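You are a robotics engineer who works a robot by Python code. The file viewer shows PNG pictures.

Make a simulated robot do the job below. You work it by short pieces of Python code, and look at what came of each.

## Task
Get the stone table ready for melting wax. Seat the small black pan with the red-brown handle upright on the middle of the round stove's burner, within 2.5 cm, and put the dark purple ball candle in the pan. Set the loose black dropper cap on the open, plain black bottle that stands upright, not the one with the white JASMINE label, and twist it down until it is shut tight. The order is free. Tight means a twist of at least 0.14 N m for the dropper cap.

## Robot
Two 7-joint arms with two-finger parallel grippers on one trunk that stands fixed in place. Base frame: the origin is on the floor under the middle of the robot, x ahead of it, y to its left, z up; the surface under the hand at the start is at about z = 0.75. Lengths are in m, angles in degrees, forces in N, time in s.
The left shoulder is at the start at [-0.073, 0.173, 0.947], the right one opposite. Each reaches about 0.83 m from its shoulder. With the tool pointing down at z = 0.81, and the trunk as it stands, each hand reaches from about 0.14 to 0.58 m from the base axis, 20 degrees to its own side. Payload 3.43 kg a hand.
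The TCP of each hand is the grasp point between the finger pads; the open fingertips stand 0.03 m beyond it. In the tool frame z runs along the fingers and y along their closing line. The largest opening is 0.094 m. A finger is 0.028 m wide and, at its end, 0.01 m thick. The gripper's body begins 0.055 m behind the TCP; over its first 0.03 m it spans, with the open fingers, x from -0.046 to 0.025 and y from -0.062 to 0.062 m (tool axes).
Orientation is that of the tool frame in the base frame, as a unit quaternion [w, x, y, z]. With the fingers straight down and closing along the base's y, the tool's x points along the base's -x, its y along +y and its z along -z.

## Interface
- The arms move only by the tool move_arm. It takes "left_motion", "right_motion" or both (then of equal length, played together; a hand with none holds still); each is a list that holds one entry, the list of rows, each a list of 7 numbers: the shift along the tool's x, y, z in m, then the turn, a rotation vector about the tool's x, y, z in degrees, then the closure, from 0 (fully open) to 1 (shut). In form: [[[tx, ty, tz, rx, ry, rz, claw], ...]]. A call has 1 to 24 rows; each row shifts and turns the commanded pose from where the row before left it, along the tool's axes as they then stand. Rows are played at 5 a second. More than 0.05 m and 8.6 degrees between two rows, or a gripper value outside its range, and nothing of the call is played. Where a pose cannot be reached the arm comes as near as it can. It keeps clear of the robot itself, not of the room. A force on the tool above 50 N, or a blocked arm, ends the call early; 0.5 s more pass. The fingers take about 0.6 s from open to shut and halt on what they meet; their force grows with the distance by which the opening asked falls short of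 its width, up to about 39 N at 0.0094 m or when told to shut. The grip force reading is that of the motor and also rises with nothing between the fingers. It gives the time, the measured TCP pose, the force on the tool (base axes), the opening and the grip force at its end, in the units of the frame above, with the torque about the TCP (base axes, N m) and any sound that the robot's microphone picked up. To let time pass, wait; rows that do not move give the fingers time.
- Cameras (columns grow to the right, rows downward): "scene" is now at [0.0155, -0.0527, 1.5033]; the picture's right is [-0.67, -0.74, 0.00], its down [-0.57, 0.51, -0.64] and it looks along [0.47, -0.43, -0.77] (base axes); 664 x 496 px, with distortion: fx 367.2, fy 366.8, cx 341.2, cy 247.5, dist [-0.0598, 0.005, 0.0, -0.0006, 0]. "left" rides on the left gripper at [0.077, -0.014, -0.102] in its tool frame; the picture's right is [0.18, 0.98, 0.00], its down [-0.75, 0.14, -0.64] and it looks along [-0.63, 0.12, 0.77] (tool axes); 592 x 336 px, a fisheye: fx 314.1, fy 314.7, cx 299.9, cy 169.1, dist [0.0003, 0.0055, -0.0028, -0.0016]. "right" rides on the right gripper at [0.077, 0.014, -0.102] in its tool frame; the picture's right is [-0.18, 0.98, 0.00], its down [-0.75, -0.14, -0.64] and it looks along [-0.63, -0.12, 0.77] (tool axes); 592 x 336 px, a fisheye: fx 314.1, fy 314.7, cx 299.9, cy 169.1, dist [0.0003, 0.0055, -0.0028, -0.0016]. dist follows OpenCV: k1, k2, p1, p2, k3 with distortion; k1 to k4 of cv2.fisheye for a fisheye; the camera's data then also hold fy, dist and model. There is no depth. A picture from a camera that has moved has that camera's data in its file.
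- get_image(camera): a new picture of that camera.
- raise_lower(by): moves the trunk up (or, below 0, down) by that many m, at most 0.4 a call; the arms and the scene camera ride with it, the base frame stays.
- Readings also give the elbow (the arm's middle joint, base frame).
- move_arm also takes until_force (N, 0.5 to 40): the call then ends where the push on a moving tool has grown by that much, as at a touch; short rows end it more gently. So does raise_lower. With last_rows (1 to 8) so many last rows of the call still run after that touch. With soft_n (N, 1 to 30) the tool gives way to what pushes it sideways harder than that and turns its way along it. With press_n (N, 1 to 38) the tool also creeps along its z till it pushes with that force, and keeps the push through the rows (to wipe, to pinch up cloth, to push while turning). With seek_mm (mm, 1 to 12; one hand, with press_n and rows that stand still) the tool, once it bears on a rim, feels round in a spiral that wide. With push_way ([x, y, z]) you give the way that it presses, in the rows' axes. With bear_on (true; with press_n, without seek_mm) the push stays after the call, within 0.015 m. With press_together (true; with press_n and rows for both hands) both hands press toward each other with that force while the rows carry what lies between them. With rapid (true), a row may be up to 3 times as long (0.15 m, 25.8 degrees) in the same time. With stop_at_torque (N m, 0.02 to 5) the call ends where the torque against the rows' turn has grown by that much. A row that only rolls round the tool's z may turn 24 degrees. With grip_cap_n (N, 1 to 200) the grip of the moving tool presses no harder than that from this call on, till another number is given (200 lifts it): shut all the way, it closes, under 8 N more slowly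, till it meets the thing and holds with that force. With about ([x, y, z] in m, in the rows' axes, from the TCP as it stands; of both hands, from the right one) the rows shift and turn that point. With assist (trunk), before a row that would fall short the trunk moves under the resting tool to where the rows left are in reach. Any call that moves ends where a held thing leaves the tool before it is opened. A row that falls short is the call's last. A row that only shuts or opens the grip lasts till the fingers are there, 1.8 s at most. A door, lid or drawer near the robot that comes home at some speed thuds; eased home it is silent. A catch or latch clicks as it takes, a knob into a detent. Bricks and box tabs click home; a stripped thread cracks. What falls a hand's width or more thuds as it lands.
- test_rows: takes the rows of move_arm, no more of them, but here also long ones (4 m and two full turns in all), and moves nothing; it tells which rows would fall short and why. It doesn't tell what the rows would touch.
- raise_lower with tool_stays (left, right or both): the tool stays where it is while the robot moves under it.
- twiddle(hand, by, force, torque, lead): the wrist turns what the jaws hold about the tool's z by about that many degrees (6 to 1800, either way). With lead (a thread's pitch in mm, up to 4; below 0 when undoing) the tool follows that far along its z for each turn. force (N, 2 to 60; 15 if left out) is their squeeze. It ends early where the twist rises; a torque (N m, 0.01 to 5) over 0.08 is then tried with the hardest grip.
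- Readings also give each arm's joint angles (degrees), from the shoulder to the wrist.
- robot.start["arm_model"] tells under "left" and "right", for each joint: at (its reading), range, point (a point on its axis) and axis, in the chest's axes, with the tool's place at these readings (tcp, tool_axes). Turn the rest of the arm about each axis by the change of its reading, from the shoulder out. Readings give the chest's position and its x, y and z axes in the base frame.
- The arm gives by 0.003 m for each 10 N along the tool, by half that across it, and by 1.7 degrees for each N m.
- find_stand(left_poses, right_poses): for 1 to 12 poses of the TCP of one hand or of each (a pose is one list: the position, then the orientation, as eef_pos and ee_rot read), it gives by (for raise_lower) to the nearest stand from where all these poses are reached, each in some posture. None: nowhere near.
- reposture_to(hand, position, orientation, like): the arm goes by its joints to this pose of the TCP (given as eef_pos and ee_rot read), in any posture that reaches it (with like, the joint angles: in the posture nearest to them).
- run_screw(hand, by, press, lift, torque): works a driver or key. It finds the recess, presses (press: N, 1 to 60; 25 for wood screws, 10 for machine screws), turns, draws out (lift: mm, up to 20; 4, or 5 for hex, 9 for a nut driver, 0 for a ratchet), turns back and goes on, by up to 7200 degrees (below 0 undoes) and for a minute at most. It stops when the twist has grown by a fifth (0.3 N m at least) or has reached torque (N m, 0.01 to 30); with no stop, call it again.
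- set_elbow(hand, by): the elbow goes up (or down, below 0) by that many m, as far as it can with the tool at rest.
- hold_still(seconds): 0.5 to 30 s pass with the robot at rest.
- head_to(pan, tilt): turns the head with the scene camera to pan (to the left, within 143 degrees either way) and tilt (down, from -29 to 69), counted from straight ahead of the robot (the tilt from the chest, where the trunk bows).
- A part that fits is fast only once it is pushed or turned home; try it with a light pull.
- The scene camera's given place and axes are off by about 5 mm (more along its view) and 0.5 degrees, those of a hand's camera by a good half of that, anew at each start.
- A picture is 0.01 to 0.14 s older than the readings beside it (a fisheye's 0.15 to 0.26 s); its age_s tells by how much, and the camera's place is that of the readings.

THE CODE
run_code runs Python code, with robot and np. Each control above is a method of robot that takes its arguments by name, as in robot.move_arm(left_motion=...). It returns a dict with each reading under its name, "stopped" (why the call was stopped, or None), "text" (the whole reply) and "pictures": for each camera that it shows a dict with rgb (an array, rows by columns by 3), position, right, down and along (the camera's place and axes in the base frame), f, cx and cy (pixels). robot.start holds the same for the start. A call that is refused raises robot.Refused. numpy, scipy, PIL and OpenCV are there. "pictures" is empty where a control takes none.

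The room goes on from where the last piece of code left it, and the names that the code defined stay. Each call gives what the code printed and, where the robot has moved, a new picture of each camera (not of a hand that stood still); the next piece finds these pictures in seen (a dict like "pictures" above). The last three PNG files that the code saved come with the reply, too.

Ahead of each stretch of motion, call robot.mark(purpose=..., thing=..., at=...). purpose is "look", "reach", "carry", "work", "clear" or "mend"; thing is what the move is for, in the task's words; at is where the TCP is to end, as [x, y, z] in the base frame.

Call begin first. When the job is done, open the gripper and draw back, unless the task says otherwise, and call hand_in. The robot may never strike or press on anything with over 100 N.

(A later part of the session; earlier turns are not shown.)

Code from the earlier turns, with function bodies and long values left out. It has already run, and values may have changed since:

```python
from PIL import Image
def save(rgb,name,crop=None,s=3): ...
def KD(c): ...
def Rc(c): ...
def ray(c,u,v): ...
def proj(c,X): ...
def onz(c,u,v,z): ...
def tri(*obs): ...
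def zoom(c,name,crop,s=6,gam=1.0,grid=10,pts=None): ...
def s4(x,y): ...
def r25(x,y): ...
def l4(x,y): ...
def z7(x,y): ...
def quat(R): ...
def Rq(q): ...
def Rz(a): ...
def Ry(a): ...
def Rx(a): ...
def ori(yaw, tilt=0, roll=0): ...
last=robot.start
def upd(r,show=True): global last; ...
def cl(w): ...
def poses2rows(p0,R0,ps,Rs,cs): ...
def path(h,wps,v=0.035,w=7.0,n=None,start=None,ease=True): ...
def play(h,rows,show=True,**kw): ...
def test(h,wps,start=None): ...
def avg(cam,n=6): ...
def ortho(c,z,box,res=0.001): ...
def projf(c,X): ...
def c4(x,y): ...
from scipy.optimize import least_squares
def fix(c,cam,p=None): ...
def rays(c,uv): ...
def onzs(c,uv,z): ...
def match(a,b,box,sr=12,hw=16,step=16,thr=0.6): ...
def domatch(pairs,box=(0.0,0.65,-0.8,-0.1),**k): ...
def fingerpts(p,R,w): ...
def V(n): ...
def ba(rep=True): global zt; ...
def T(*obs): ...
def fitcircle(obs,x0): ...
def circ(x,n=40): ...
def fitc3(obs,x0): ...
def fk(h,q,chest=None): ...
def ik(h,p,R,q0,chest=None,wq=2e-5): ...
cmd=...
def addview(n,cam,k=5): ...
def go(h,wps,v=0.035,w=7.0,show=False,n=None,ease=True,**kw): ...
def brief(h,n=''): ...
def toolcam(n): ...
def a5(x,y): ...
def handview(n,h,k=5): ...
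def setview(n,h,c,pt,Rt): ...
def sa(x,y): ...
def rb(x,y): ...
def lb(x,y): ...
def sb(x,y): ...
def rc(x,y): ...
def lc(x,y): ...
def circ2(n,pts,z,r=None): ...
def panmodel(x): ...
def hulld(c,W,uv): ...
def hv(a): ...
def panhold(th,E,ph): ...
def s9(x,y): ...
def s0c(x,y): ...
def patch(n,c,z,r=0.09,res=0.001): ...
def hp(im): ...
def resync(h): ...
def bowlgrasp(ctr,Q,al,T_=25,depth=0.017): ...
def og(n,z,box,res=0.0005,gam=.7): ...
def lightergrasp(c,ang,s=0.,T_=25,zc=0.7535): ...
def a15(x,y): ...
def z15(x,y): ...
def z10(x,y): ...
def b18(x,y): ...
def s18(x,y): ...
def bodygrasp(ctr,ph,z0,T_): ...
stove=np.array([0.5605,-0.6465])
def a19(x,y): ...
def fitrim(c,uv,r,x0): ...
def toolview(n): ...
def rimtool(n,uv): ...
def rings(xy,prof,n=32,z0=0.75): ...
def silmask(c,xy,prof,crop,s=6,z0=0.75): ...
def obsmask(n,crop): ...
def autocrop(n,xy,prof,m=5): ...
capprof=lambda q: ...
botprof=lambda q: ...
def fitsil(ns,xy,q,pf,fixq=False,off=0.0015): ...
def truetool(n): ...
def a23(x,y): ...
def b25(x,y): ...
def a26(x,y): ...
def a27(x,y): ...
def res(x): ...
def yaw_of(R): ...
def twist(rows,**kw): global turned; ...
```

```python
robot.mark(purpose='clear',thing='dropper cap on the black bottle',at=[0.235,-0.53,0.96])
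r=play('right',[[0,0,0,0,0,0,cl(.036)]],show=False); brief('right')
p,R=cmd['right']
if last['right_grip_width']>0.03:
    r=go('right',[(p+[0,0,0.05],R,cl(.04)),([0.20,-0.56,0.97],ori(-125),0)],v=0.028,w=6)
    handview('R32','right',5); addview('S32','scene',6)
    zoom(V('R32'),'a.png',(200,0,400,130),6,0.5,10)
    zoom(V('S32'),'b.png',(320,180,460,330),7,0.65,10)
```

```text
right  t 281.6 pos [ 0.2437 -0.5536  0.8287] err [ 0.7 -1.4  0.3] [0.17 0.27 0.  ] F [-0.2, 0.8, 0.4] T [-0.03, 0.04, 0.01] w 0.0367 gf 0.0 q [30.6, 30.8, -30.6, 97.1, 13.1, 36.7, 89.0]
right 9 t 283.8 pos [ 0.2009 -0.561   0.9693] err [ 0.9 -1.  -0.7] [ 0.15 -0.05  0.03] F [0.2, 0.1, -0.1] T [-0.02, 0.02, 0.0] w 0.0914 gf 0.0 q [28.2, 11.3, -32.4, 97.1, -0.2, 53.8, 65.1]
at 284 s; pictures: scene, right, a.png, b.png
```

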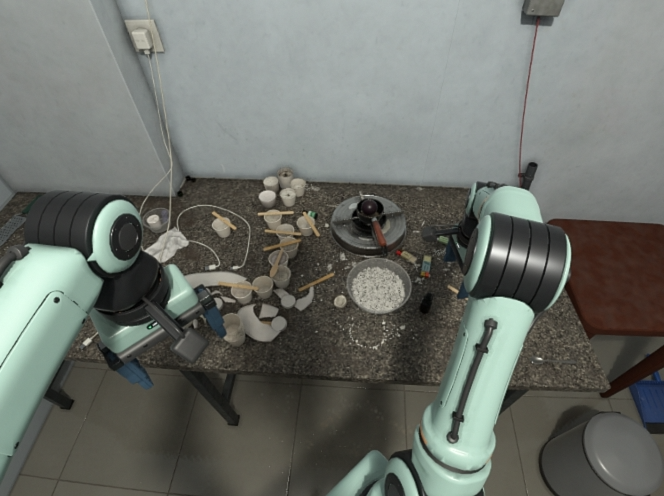

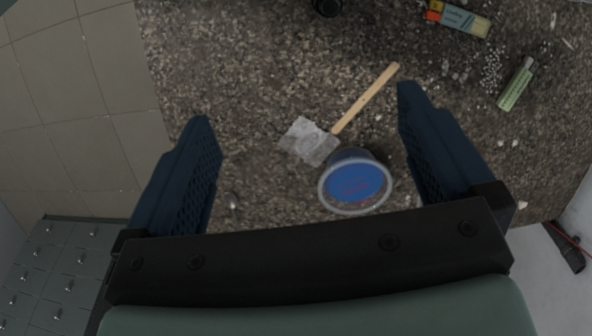

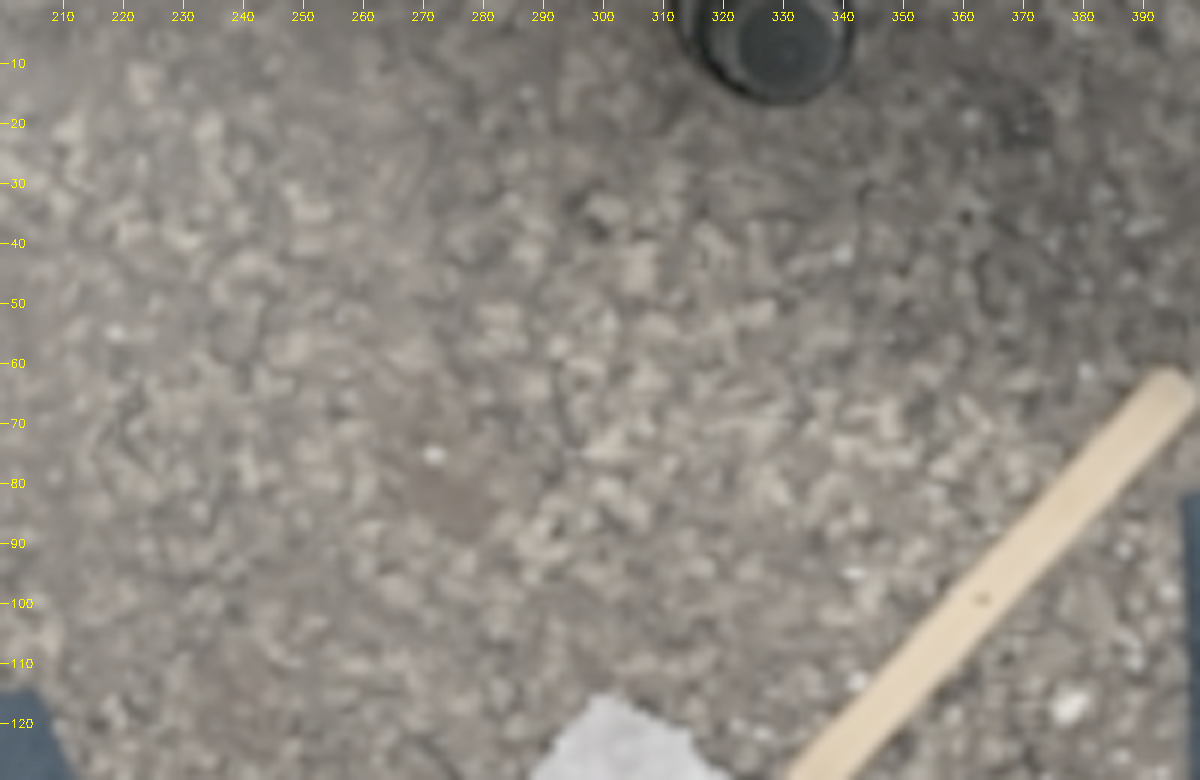

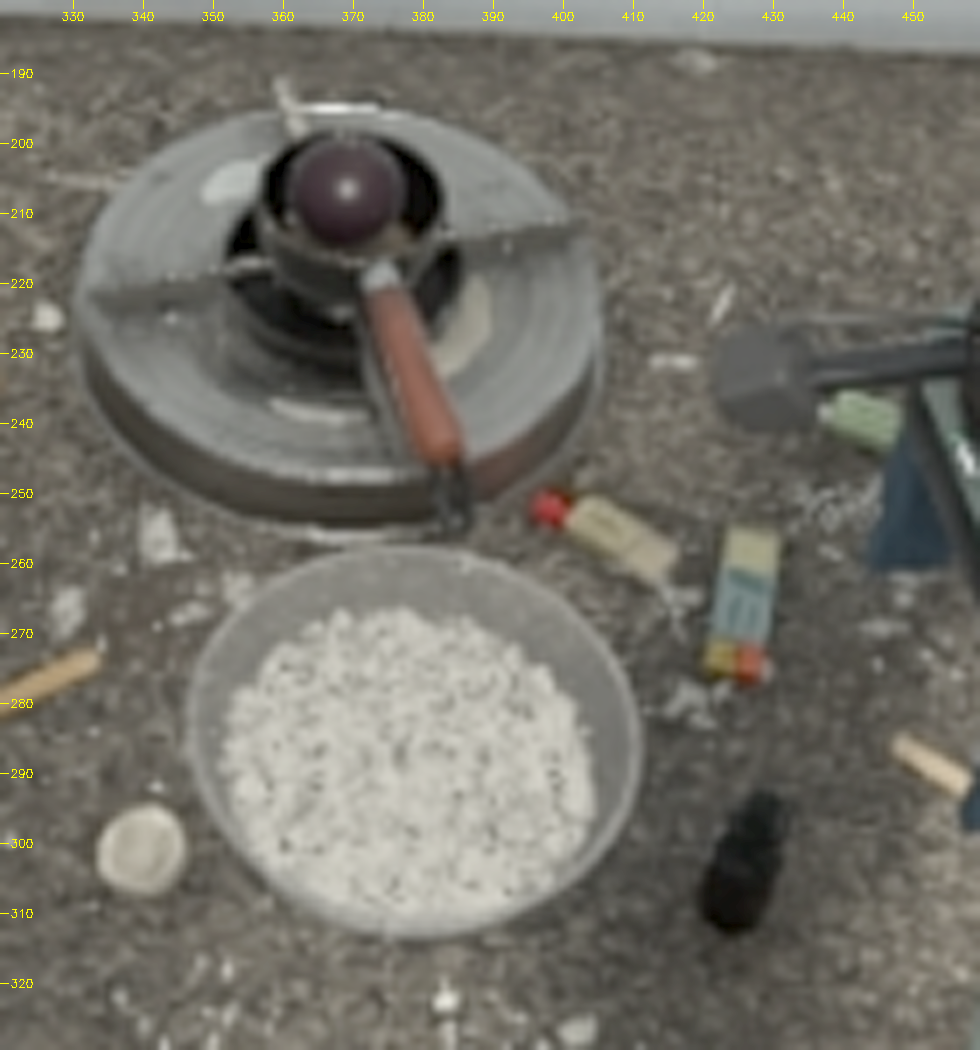

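```python
def s32(x,y): return (320+x/7-.5,180+y/7-.5)
X=onzs(V('S32'),np.array([s32(*p) for p in [(257,200),(275,155),(310,135),(350,130),(400,142),(432,170),(444,205),(430,240)]]),.8055+.037)
s=least_squares(lambda x:np.hypot(X[:,0]-x[0],X[:,1]-x[1])-.04,stove); 
P4=np.array([onz(V('S20'),325+x/10-.5,180+y/10-.5,.8055)[:2] for x,y in [(385,365),(503,347),(425,312),(458,403)]]).mean(0)
print('pan',s.x,'burner',P4,'off',np.linalg.norm(s.x-P4))
box=(0.0,0.9,-0.95,0.0)
Image.fromarray(np.hstack([og('S0',.76,box,.0014),og('S5',.76,box,.0014),og('S23',.76,box,.0014)])).save('a.png')
Image.fromarray(np.hstack([og('S2',.76,box,.0014),og('S32',.76,box,.0014)])).save('b.png')
```

```text
pan [ 0.5596 -0.6462] burner [ 0.5621 -0.6479] off 0.0030562571523361773
at 284 s; pictures: b.png
```

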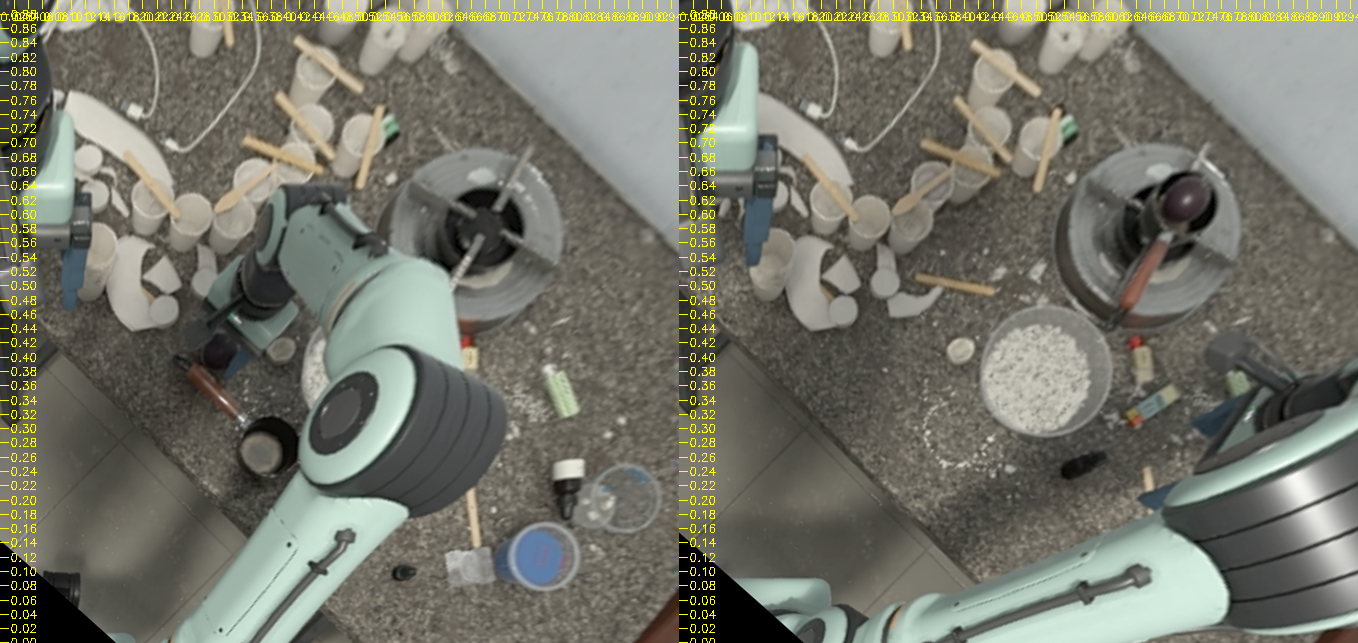

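Request:
hand_in()

```text
Handed in.
```

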